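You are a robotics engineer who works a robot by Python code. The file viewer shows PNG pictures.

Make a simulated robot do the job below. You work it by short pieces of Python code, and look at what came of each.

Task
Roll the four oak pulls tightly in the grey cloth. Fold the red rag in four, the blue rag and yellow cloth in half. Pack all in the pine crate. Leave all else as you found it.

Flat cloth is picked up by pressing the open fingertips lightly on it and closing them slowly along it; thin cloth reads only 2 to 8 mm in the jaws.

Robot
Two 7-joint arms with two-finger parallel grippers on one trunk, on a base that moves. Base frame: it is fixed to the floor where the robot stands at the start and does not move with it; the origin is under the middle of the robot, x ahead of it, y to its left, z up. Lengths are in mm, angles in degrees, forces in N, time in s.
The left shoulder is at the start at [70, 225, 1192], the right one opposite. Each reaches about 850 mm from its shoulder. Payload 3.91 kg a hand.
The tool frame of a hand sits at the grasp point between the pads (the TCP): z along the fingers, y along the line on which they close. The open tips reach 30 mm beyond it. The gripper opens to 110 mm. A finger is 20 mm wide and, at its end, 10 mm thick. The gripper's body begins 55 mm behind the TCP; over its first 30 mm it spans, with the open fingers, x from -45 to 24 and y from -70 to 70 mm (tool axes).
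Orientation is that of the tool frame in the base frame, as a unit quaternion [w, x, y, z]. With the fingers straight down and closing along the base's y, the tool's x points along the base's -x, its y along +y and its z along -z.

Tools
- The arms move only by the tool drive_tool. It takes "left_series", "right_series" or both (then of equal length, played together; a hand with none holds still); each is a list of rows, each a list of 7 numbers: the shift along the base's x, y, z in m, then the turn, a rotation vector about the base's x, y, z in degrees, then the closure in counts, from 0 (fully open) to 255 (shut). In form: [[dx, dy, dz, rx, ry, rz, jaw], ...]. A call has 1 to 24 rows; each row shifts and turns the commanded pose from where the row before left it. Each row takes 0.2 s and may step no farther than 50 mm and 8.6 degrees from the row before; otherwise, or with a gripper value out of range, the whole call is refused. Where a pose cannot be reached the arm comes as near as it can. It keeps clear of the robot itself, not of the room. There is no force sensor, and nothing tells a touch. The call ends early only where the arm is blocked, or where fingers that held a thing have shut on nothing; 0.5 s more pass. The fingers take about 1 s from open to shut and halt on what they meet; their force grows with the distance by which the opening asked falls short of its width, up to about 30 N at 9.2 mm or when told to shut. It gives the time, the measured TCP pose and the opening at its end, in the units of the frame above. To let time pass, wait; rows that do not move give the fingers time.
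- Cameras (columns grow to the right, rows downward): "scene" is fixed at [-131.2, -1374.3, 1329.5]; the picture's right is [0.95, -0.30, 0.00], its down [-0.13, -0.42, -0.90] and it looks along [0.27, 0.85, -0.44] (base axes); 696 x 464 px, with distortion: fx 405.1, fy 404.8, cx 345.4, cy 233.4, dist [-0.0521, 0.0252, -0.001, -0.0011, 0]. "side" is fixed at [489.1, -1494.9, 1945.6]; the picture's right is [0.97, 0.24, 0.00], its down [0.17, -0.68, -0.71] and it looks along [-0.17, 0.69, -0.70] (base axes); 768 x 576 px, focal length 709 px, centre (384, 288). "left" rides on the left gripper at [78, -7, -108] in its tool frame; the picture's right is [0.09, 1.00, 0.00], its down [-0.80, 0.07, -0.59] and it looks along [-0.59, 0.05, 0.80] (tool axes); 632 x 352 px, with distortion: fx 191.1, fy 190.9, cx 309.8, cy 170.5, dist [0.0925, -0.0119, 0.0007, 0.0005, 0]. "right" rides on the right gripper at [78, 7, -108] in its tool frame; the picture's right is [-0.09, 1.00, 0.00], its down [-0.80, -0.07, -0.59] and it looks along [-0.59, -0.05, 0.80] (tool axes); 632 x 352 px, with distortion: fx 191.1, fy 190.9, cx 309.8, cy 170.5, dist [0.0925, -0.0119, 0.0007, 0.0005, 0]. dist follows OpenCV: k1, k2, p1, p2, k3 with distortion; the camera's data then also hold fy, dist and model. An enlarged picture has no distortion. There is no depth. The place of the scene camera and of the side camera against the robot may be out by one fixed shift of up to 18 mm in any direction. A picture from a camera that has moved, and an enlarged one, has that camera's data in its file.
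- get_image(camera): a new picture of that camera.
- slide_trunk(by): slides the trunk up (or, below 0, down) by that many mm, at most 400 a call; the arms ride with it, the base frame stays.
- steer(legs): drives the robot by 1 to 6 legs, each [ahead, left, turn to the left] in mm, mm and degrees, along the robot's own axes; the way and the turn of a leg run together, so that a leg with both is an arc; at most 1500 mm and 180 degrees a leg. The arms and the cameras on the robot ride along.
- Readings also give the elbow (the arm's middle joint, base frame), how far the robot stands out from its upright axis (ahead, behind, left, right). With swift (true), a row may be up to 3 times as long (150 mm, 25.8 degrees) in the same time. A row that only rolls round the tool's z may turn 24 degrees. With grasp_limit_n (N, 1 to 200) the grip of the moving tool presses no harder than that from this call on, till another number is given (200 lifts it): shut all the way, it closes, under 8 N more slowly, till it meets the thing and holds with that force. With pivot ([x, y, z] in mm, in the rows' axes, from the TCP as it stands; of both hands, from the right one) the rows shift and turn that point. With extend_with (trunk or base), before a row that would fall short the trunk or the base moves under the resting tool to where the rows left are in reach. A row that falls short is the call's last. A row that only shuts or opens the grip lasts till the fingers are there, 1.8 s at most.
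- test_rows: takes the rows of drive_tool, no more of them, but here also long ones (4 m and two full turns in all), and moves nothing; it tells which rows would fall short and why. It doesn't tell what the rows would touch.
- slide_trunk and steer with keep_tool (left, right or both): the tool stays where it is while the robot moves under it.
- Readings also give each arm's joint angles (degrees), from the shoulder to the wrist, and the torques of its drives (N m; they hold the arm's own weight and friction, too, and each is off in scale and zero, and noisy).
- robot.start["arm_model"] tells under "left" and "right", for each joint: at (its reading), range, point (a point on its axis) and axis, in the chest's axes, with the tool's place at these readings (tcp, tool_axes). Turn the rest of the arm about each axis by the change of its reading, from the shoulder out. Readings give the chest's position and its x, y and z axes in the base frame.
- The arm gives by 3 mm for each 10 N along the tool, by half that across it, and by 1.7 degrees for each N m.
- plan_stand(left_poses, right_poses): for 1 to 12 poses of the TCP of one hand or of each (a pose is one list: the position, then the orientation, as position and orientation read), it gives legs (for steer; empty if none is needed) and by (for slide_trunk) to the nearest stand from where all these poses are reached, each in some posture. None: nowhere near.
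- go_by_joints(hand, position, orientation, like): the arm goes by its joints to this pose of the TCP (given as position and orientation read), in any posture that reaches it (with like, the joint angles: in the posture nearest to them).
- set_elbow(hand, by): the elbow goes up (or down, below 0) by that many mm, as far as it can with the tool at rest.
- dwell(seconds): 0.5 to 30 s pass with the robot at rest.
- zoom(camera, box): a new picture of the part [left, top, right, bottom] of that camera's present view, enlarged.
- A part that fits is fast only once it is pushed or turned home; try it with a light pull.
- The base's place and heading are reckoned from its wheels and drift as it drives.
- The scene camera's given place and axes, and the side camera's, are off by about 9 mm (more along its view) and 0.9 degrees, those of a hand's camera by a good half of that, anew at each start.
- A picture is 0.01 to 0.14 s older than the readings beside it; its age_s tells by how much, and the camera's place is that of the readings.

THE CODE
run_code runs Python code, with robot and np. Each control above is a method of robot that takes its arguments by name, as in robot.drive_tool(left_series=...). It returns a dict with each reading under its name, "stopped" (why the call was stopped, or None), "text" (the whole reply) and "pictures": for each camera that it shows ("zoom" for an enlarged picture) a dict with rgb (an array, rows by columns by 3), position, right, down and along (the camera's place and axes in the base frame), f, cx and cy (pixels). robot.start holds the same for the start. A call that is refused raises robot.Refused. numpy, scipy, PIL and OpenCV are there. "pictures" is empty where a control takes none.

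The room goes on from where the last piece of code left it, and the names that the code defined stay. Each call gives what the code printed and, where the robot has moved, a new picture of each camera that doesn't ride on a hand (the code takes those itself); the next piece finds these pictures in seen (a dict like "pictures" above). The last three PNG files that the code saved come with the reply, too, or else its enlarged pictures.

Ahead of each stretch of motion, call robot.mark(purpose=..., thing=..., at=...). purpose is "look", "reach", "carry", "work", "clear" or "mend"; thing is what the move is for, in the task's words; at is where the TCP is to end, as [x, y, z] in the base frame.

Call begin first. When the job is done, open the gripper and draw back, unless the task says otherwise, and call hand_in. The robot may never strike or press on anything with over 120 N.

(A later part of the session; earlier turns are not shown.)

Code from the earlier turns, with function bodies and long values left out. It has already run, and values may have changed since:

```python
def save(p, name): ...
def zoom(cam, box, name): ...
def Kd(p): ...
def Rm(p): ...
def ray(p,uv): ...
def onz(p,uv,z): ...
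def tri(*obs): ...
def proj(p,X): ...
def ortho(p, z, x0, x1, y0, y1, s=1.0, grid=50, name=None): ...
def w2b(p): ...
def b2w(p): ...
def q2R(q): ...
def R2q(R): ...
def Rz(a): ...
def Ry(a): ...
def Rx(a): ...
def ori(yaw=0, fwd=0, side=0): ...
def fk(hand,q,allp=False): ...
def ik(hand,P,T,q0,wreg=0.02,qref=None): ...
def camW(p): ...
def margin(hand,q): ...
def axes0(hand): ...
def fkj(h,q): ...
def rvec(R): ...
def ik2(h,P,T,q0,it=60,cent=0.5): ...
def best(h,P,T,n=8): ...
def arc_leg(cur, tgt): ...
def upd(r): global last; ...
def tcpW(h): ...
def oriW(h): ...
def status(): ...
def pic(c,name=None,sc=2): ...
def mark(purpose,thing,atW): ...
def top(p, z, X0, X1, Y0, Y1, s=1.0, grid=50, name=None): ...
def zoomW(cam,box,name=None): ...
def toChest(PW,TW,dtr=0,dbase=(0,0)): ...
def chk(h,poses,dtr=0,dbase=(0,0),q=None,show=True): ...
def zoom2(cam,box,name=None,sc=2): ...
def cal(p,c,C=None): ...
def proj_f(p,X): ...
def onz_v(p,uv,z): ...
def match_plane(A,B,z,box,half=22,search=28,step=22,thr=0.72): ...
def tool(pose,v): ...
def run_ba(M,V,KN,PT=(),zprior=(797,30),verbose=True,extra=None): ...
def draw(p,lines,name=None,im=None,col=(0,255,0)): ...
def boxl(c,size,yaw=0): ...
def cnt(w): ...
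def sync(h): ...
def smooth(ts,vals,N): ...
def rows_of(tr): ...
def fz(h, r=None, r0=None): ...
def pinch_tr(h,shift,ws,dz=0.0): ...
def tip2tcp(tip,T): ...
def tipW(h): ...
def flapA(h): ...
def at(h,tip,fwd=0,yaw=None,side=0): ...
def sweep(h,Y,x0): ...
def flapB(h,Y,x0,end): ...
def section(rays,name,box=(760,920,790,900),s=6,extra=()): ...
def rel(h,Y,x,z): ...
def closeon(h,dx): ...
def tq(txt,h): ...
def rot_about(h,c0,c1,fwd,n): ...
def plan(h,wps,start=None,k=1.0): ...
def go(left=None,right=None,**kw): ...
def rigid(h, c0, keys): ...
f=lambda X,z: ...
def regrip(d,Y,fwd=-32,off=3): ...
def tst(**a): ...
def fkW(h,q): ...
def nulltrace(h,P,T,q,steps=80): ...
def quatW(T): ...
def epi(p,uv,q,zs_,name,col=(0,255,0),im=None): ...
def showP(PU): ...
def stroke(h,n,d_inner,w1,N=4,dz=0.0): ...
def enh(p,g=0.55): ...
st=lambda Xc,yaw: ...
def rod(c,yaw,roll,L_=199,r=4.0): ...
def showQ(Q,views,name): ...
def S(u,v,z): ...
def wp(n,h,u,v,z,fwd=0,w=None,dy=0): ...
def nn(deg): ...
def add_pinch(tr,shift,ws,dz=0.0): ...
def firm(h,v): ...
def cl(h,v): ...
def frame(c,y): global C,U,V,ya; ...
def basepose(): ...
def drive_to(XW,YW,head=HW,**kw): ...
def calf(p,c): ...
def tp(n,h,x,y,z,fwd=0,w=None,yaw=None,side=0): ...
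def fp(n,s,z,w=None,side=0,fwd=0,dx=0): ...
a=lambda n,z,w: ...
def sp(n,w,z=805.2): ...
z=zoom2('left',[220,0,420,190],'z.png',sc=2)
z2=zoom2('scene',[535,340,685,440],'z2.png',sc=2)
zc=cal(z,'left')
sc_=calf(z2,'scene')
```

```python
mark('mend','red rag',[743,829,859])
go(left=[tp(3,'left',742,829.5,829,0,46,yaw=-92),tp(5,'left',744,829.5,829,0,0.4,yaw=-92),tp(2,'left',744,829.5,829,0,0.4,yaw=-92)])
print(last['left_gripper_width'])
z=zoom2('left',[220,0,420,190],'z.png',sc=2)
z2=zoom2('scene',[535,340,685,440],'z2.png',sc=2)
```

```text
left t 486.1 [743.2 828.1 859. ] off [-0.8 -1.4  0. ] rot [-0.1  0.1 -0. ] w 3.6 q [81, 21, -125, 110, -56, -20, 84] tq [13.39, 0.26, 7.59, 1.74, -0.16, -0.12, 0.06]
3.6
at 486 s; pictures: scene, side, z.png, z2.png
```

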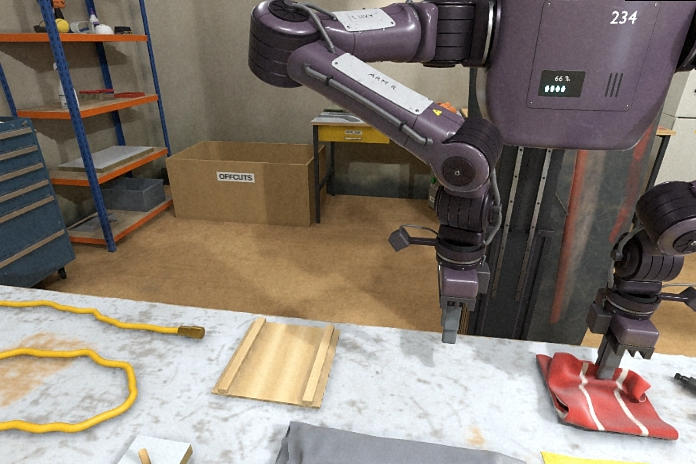

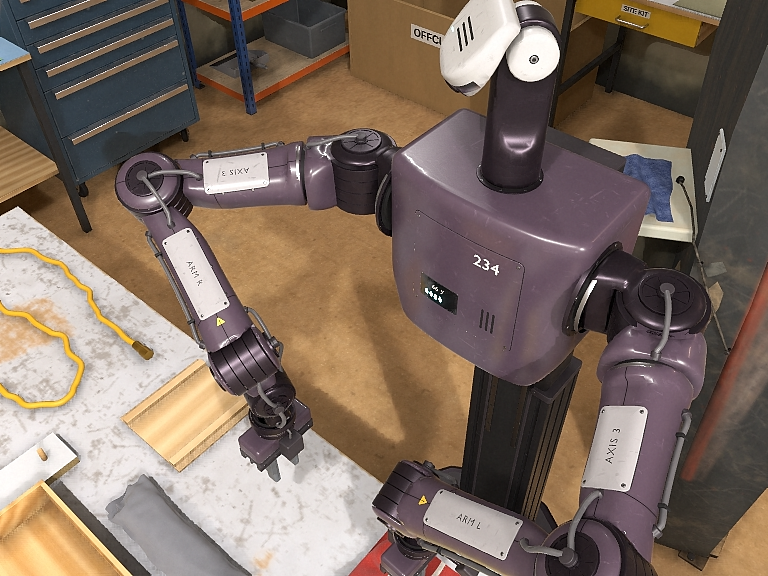

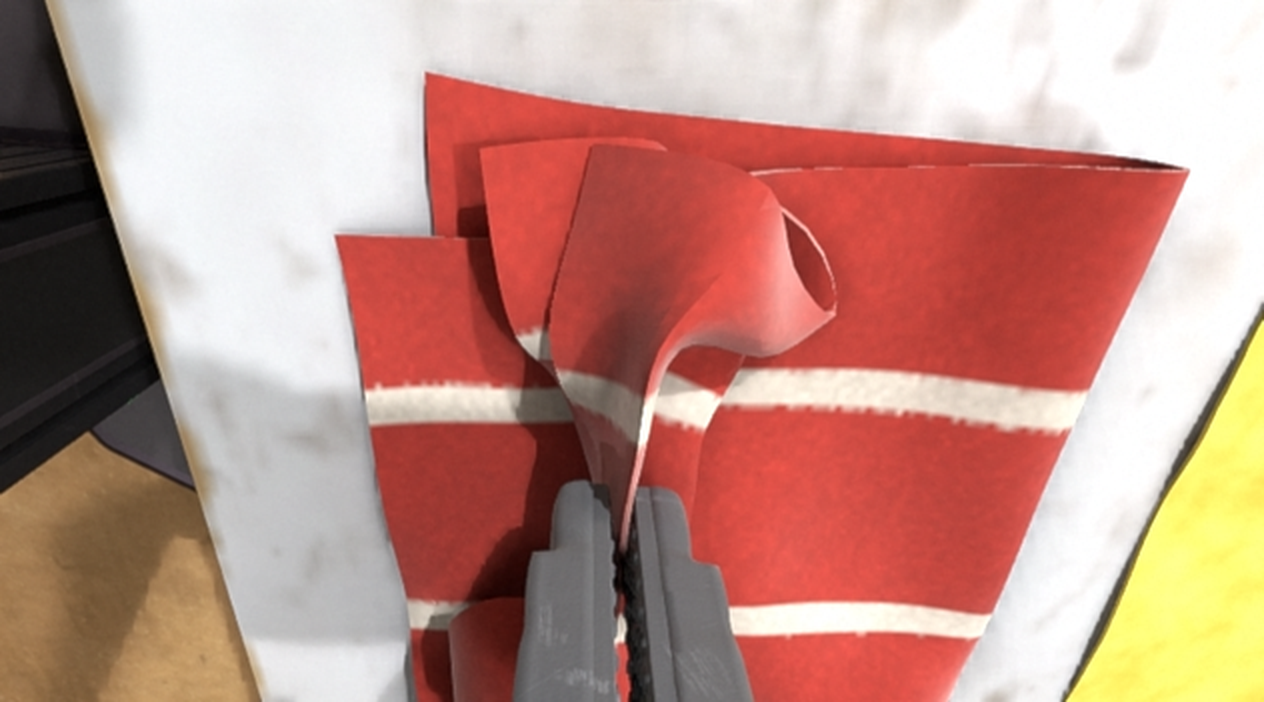

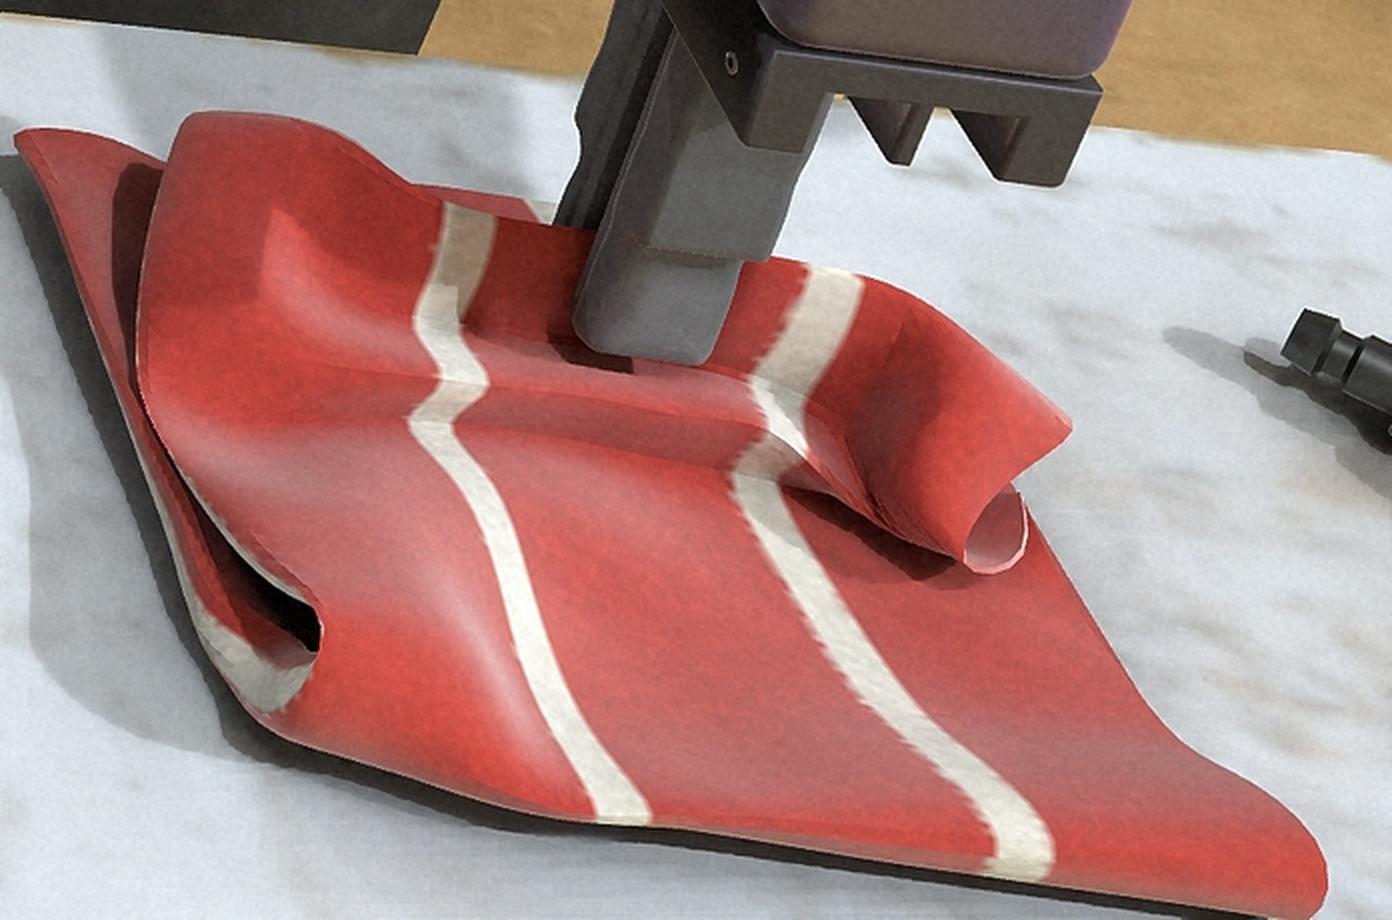

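```python
mark('work','red rag',[730,827,835])
def sp(n,w,F=745,zn=802.4,dz=1.5,Y=828):
    we=max(w,3.5);th=np.degrees(np.arcsin(dz/(we+10)))
    return tp(n,'left',F-we/2,Y,zn+(we/2+10)*np.sin(np.radians(th)),th,w,yaw=-90)
go(left=[tp(3,'left',738,828,824,-18,yaw=-90),tp(2,'left',735,828,815,-20,yaw=-90),tp(3,'left',742,828,807.5,-4,yaw=-90),sp(2,0.4),sp(1,0.4),sp(2,13),sp(2,22),sp(1,22)])
z=zoom2('left',[220,0,420,190],'z.png',sc=2)
z2=zoom2('scene',[535,340,685,440],'z2.png',sc=2);print(tipW('left'))
```

```text
left t 489.5 [732.7 825.9 834.2] off [ 0.1 -2.1  0.8] rot [ 0.1 -0.5  0.3] w 22.0 q [78, 19, -128, 109, -53, -27, 86] tq [11.47, -0.2, 5.9, 2.55, 0.03, -0.02, 0.09]
[734.36395892 825.9678476  804.2452014 ]
at 490 s; pictures: scene, side, z.png, z2.png
```

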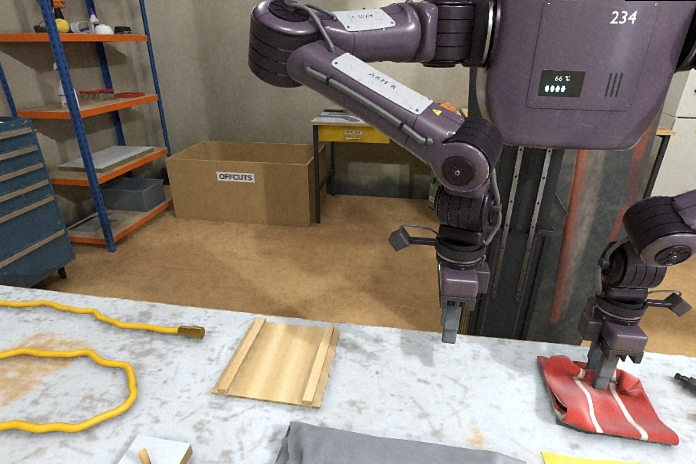

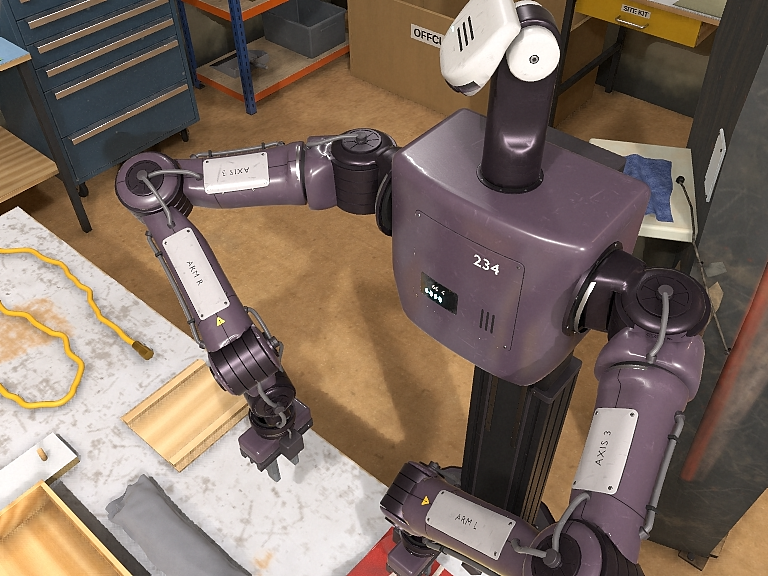

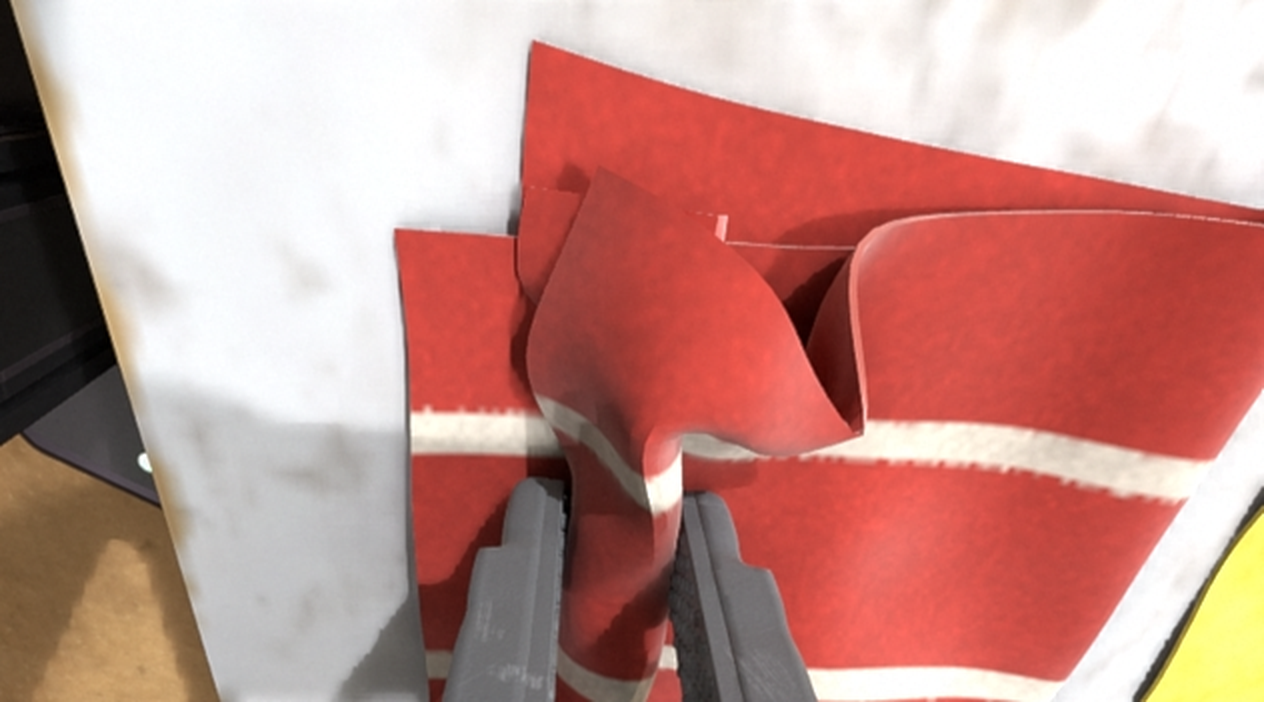

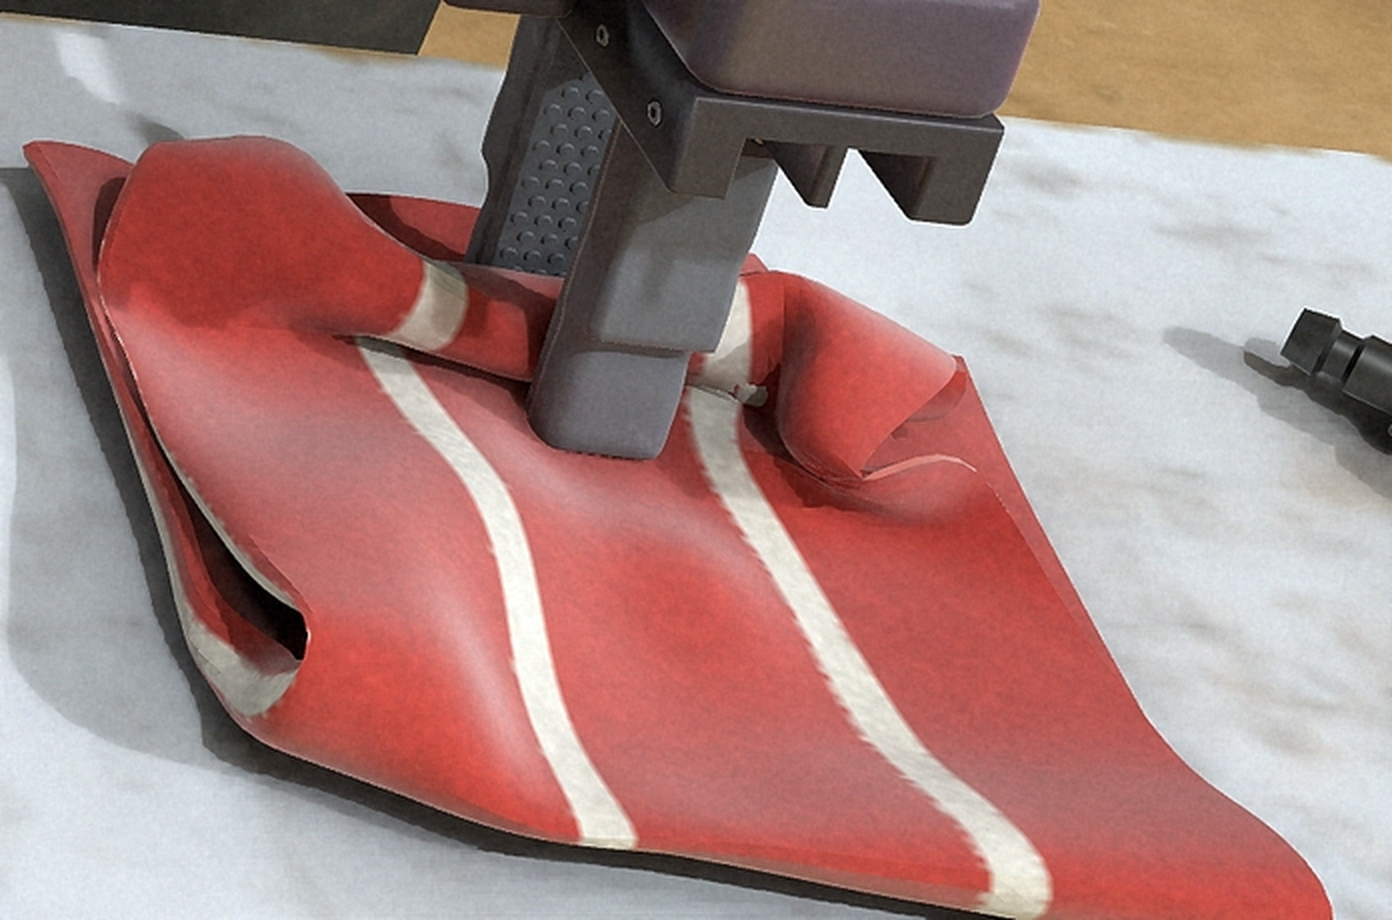

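```python
go(left=[sp(1,22,zn=801.8,dz=1.0),sp(4,44,zn=801.8,dz=1.0),sp(1,44,zn=801.8,dz=1.0)])
z=zoom2('left',[220,0,420,190],'z.png',sc=2)
z2=zoom2('scene',[535,340,685,440],'z2.png',sc=2);print(tipW('left'))
```

```text
left t 491.4 [721.2 825.8 834. ] off [-1.2 -2.2  1.6] rot [ 0.4 -0.1  0.2] w 43.6 q [77, 18, -127, 109, -54, -26, 87] tq [11.74, 0.44, 5.97, 1.83, -0.03, 0.08, -0.01]
[721.85268226 826.04899451 804.00731518]
at 491 s; pictures: scene, side, z.png, z2.png
```

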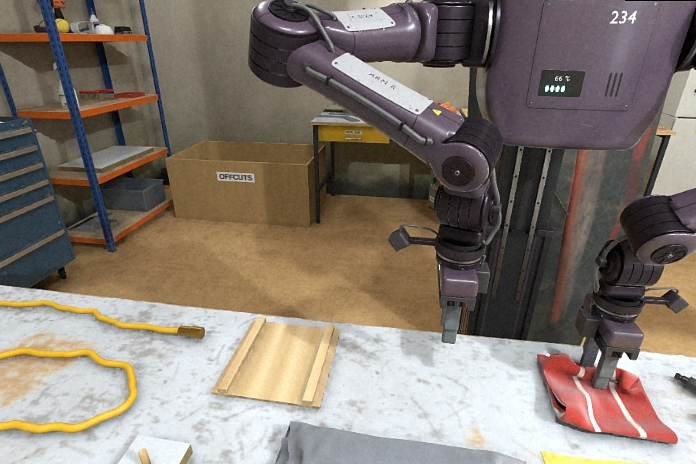

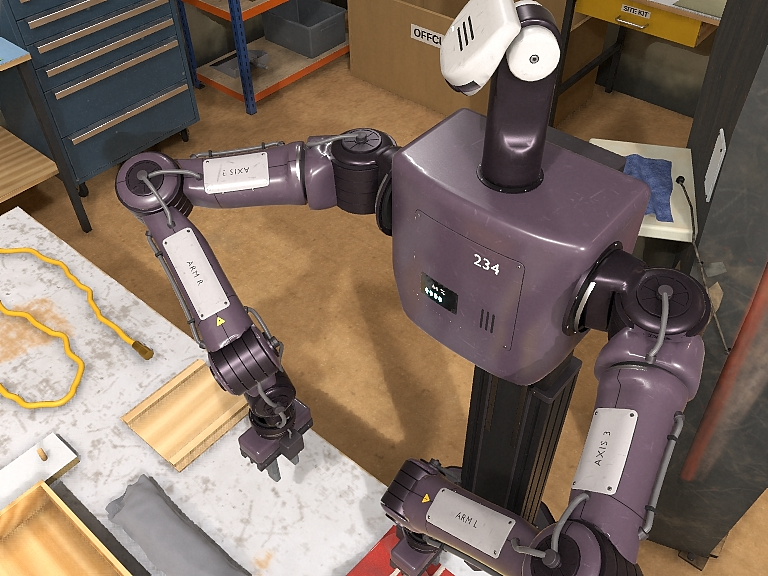

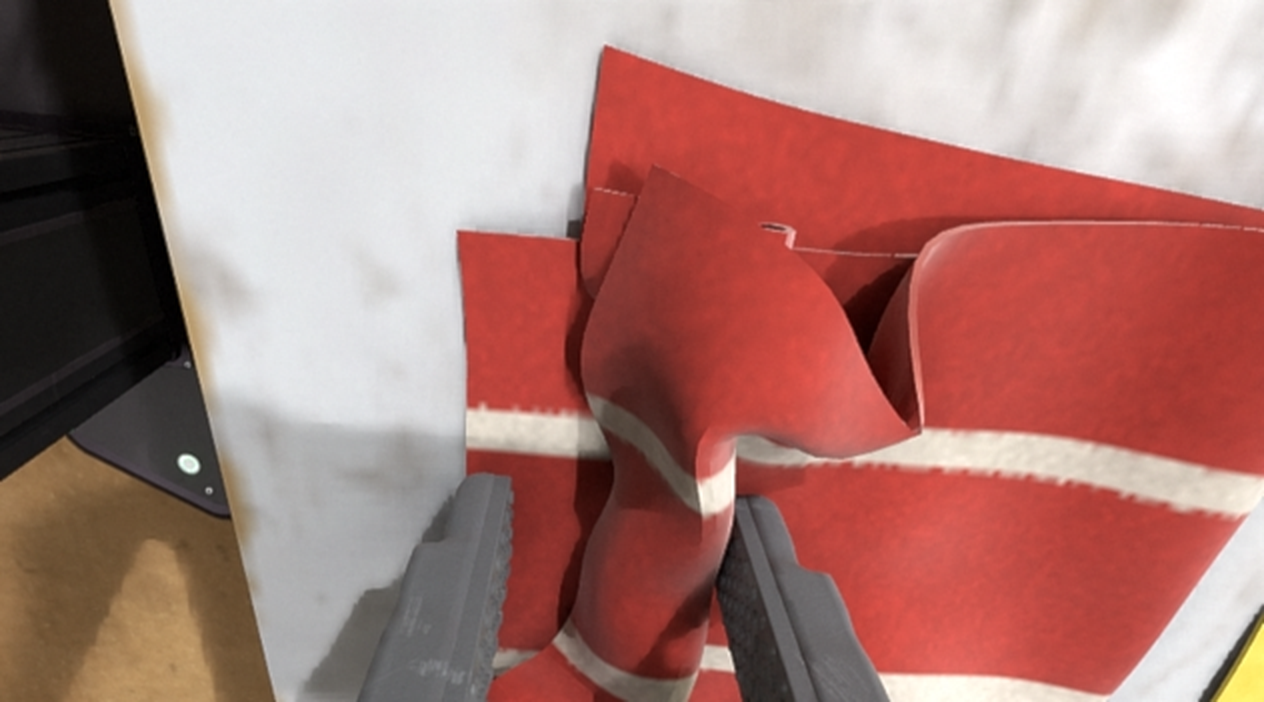

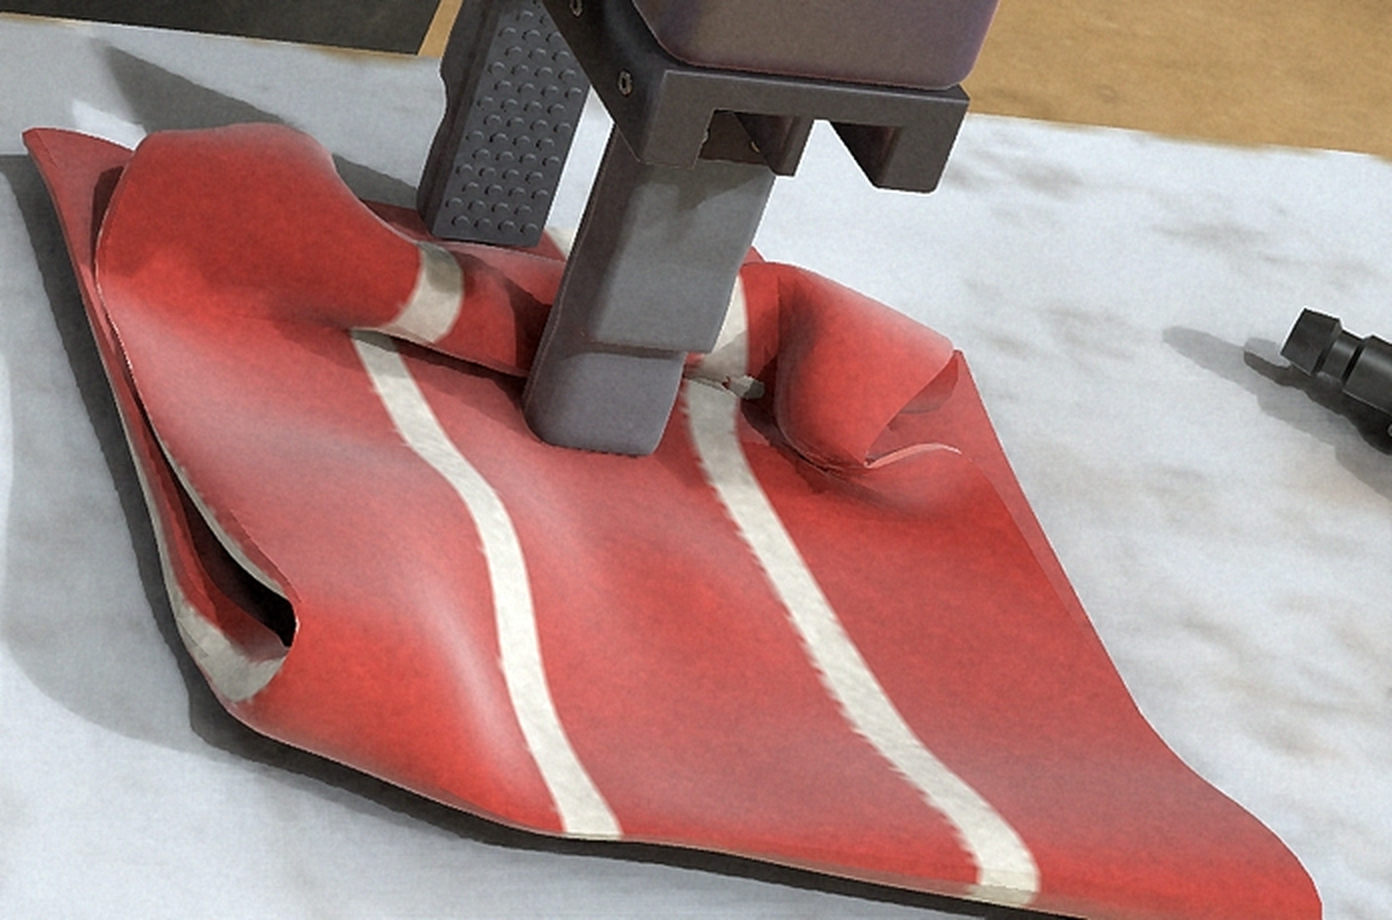

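```python
mark('work','red rag',[752,828,866])
go(left=[tp(2,'left',724,828,826,1,50,yaw=-90),tp(3,'left',752,828,840,0,54,yaw=-90)])
z=zoom2('left',[220,0,420,190],'z.png',sc=2)
z2=zoom2('scene',[535,340,685,440],'z2.png',sc=2);print(tipW('left'))
plc=cal(pic('left'),'left');top(plc,812,660,880,730,930,s=4.5,grid=10,name='t.png');
```

```text
left t 493.3 [751.  826.3 869.9] off [-1.  -1.7 -0.1] rot [ 0.1 -0.1  0.1] w 53.6 q [83, 21, -124, 110, -57, -19, 86] tq [13.24, 0.41, 7.54, 2.92, 0.07, -0.17, 0.05]
[751.06640884 826.39031686 839.90011988]
at 493 s; pictures: scene, side, z.png, z2.png, t.png
```

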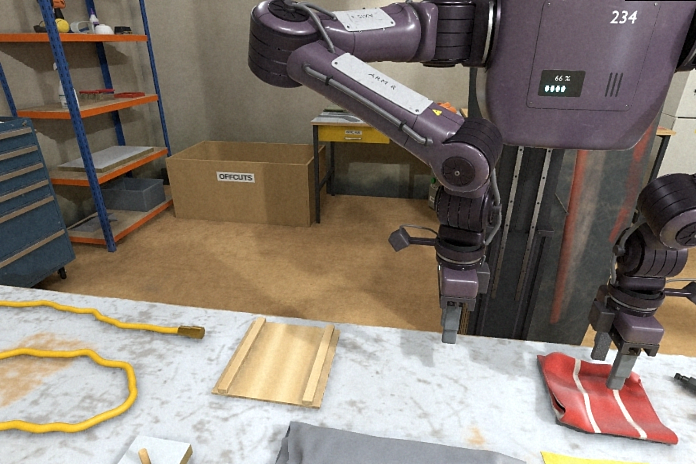

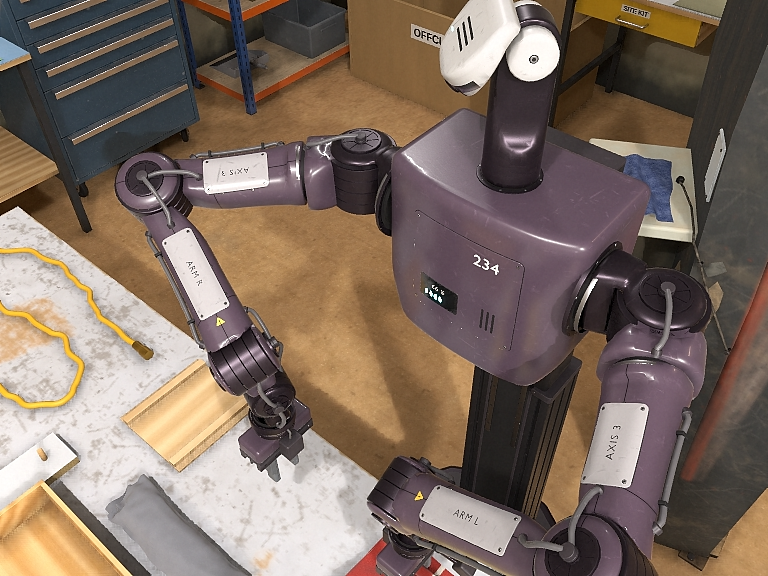

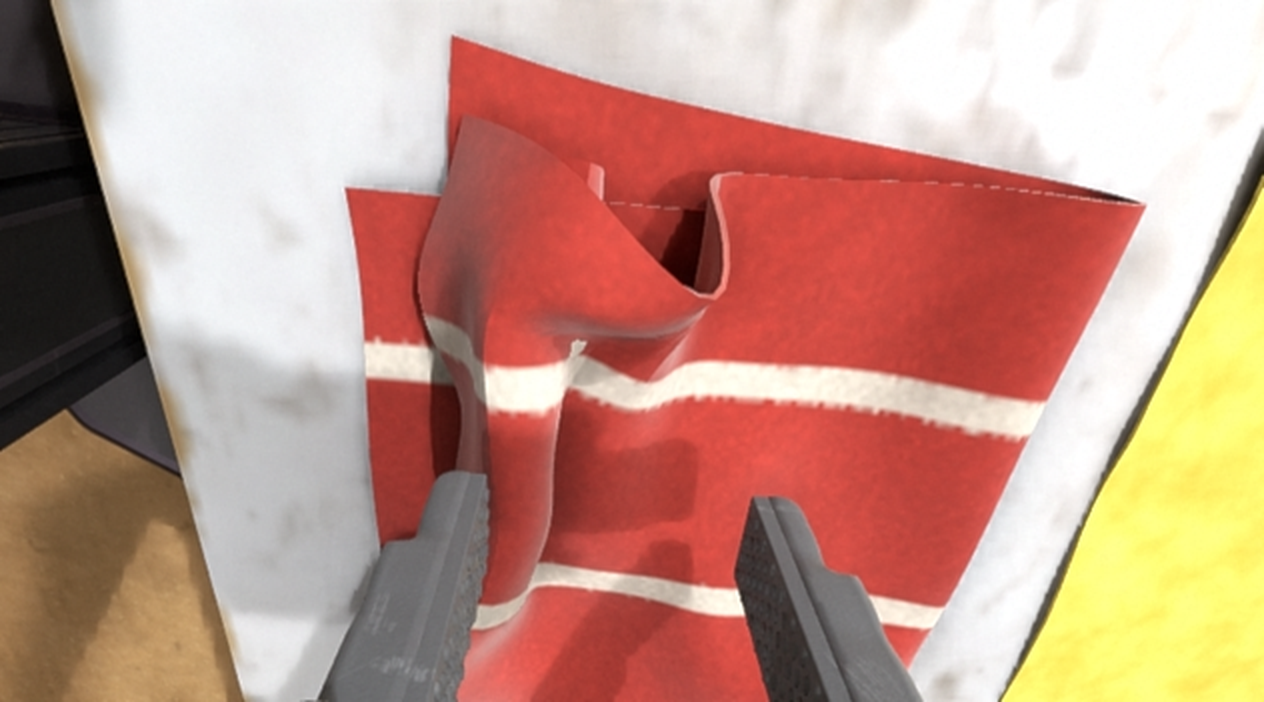

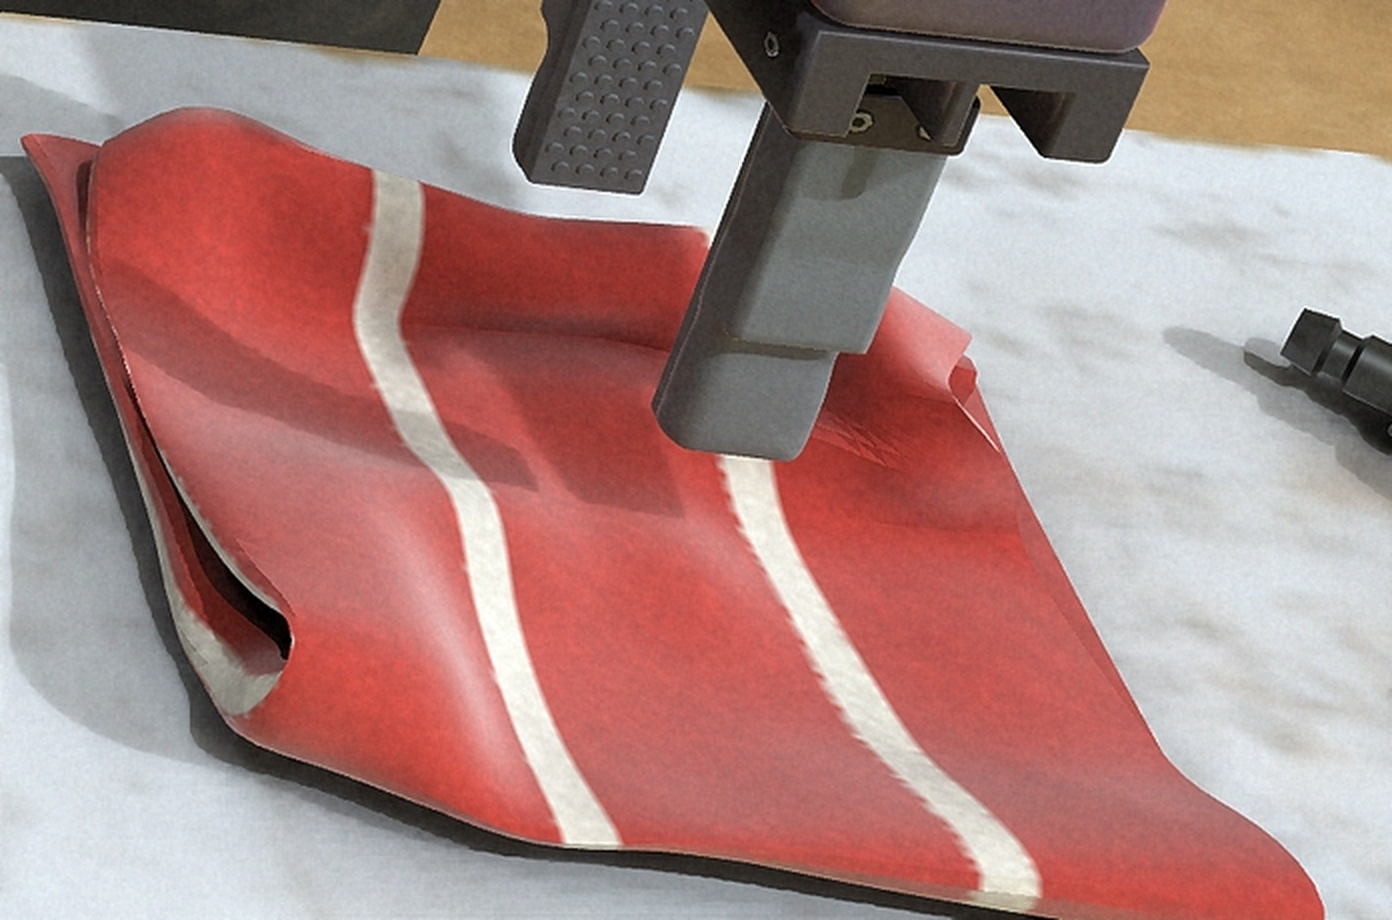

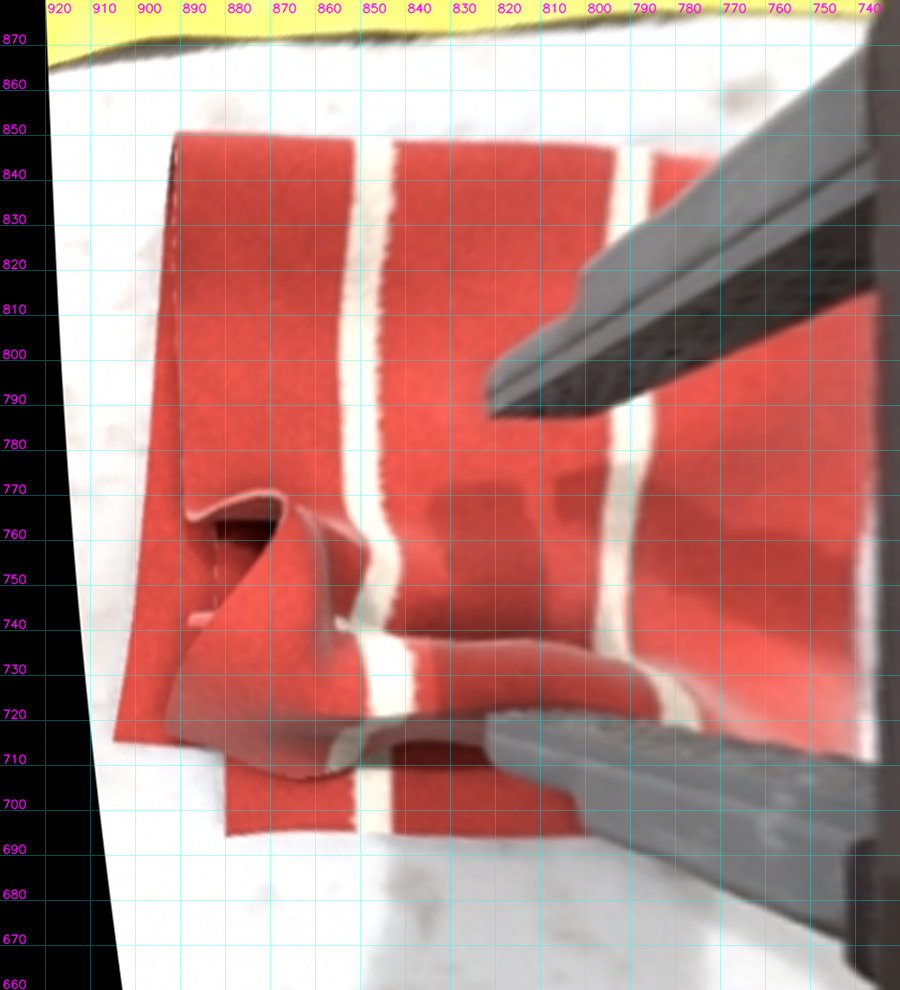

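```python
mark('work','red rag',[763,833,834])
def nf(n,N,w,z,th=0,Y=835): return tp(n,'left',N+w/2,Y,z,th,w,yaw=-90)
go(left=[nf(2,719,46,836),nf(2,731,45,823),nf(2,740,44,809),nf(1,741,44,802.6),nf(1,741,44,802.6)])
z=zoom2('left',[220,0,420,190],'z.png',sc=2)
z2=zoom2('scene',[535,340,685,440],'z2.png',sc=2);print(tipW('left'))
```

```text
left t 495.5 [761.7 832.5 836.7] off [-1.3 -2.5  4.1] rot [ 0.1  0.7 -0.2] w 44.8 q [79, 20, -126, 104, -53, -18, 80] tq [12.33, 0.03, 4.77, 0.9, 0.31, -0.43, 0.05]
[761.31494134 832.55452253 806.70240012]
at 496 s; pictures: scene, side, z.png, z2.png
```

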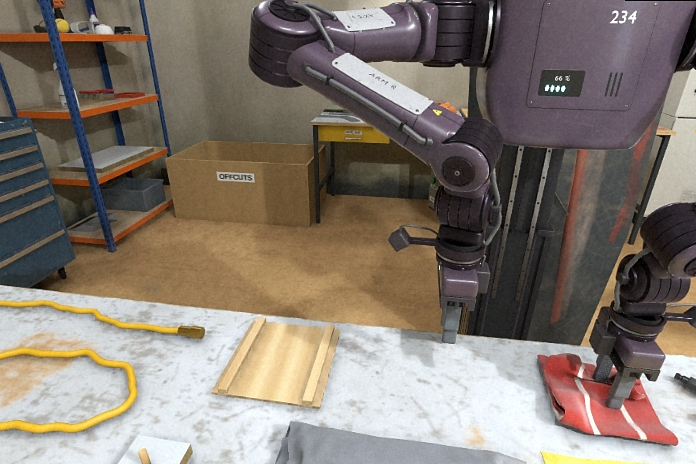

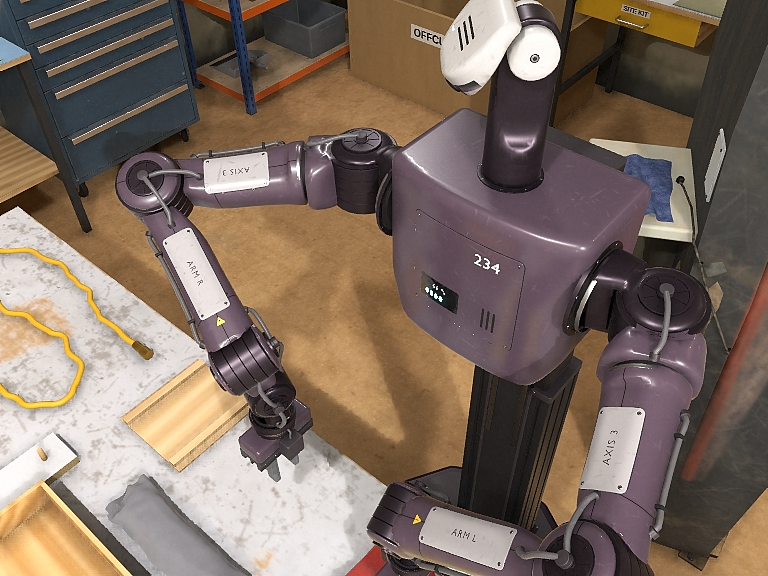

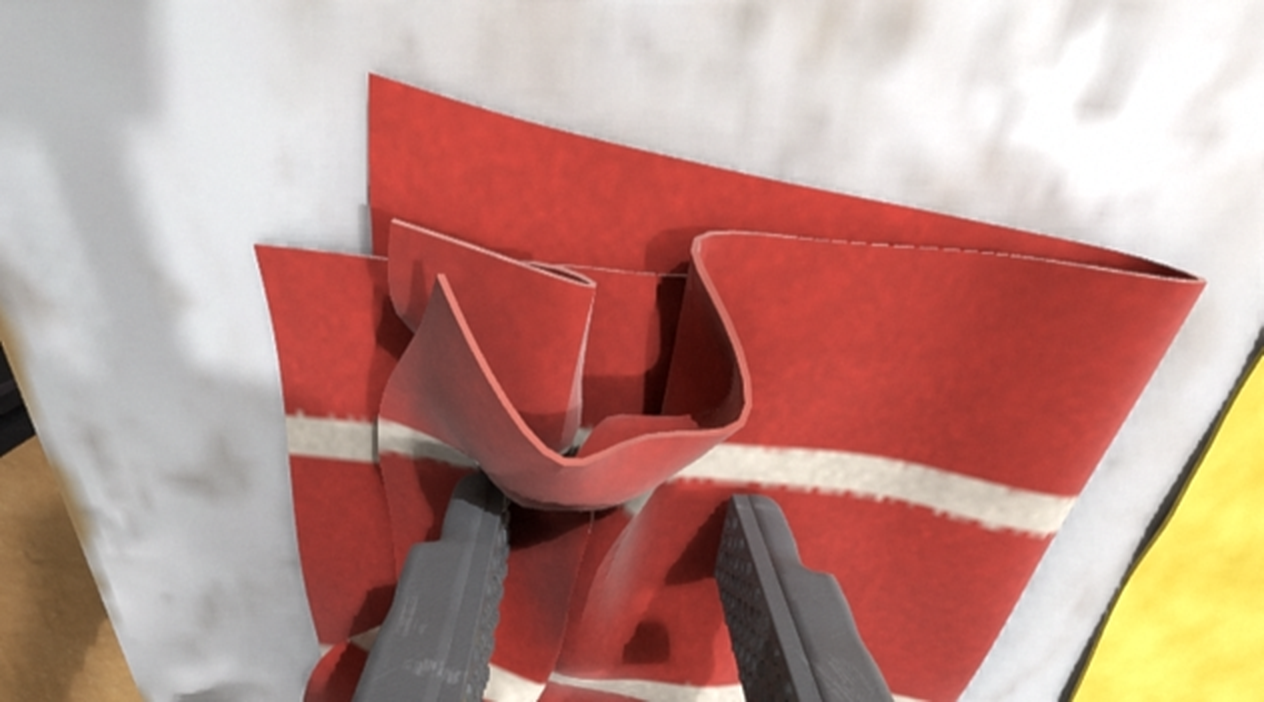

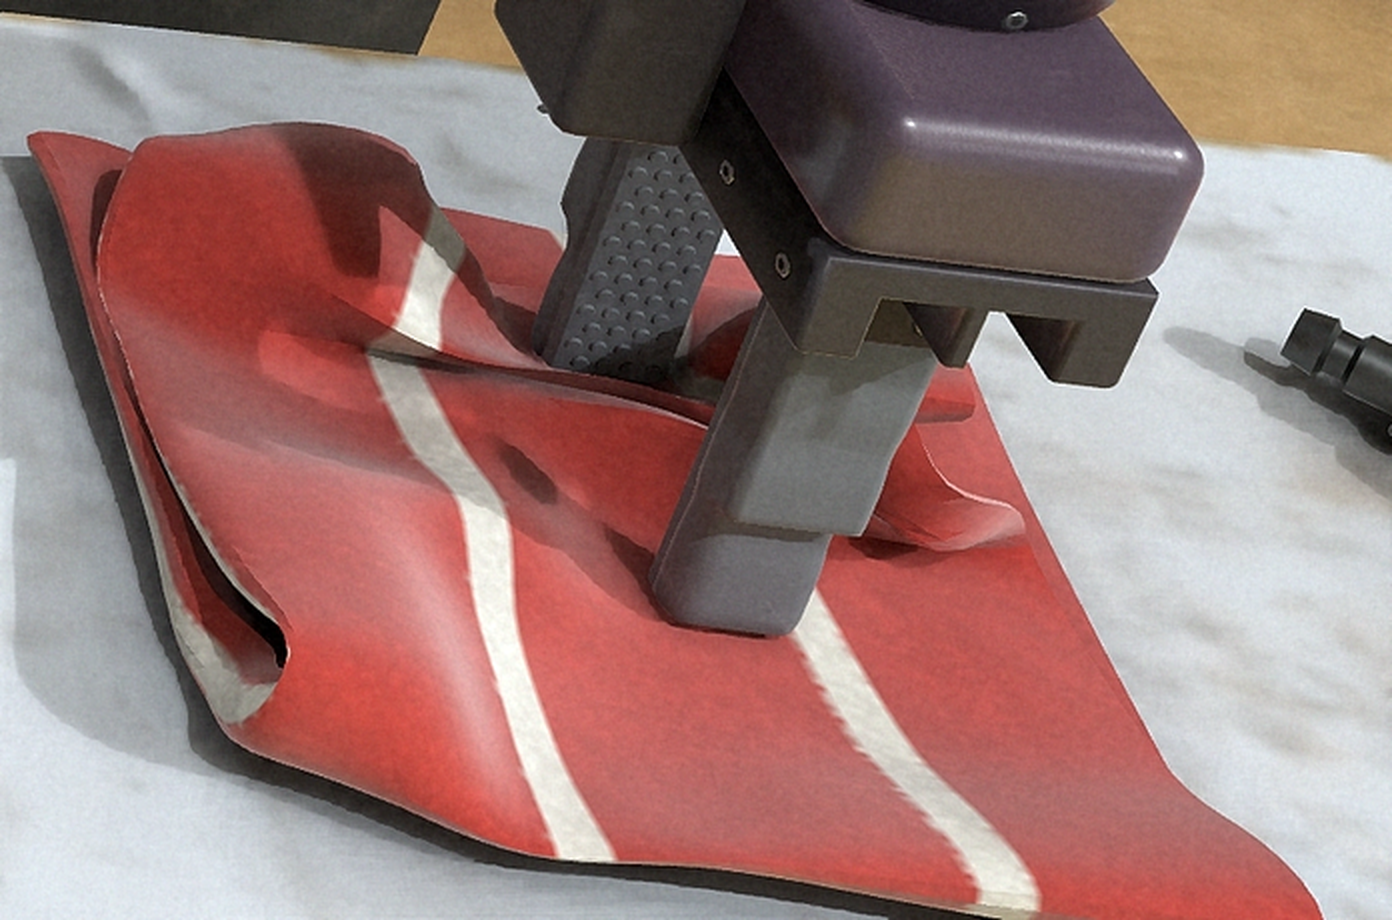

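```python
mark('work','red rag',[748,833,833])
go(left=[nf(2,741,44,803.0,-2.6),nf(3,727,59,802.6,-1.4),nf(3,711,77,802.0,-0.3),nf(1,711,77,802.0,-0.3)])
z=zoom2('left',[220,0,420,190],'z.png',sc=2)
z2=zoom2('scene',[535,340,685,440],'z2.png',sc=2);print(tipW('left'))
```

```text
left t 497.4 [750.  831.8 836.3] off [ 0.3 -3.2  4.3] rot [-0.2  0.6  0.2] w 76.0 q [78, 21, -126, 105, -53, -20, 81] tq [10.02, -0.23, 4.41, 1.49, -0.11, -0.09, 0.08]
[749.49225366 831.68848645 806.30383769]
at 497 s; pictures: scene, side, z.png, z2.png
```

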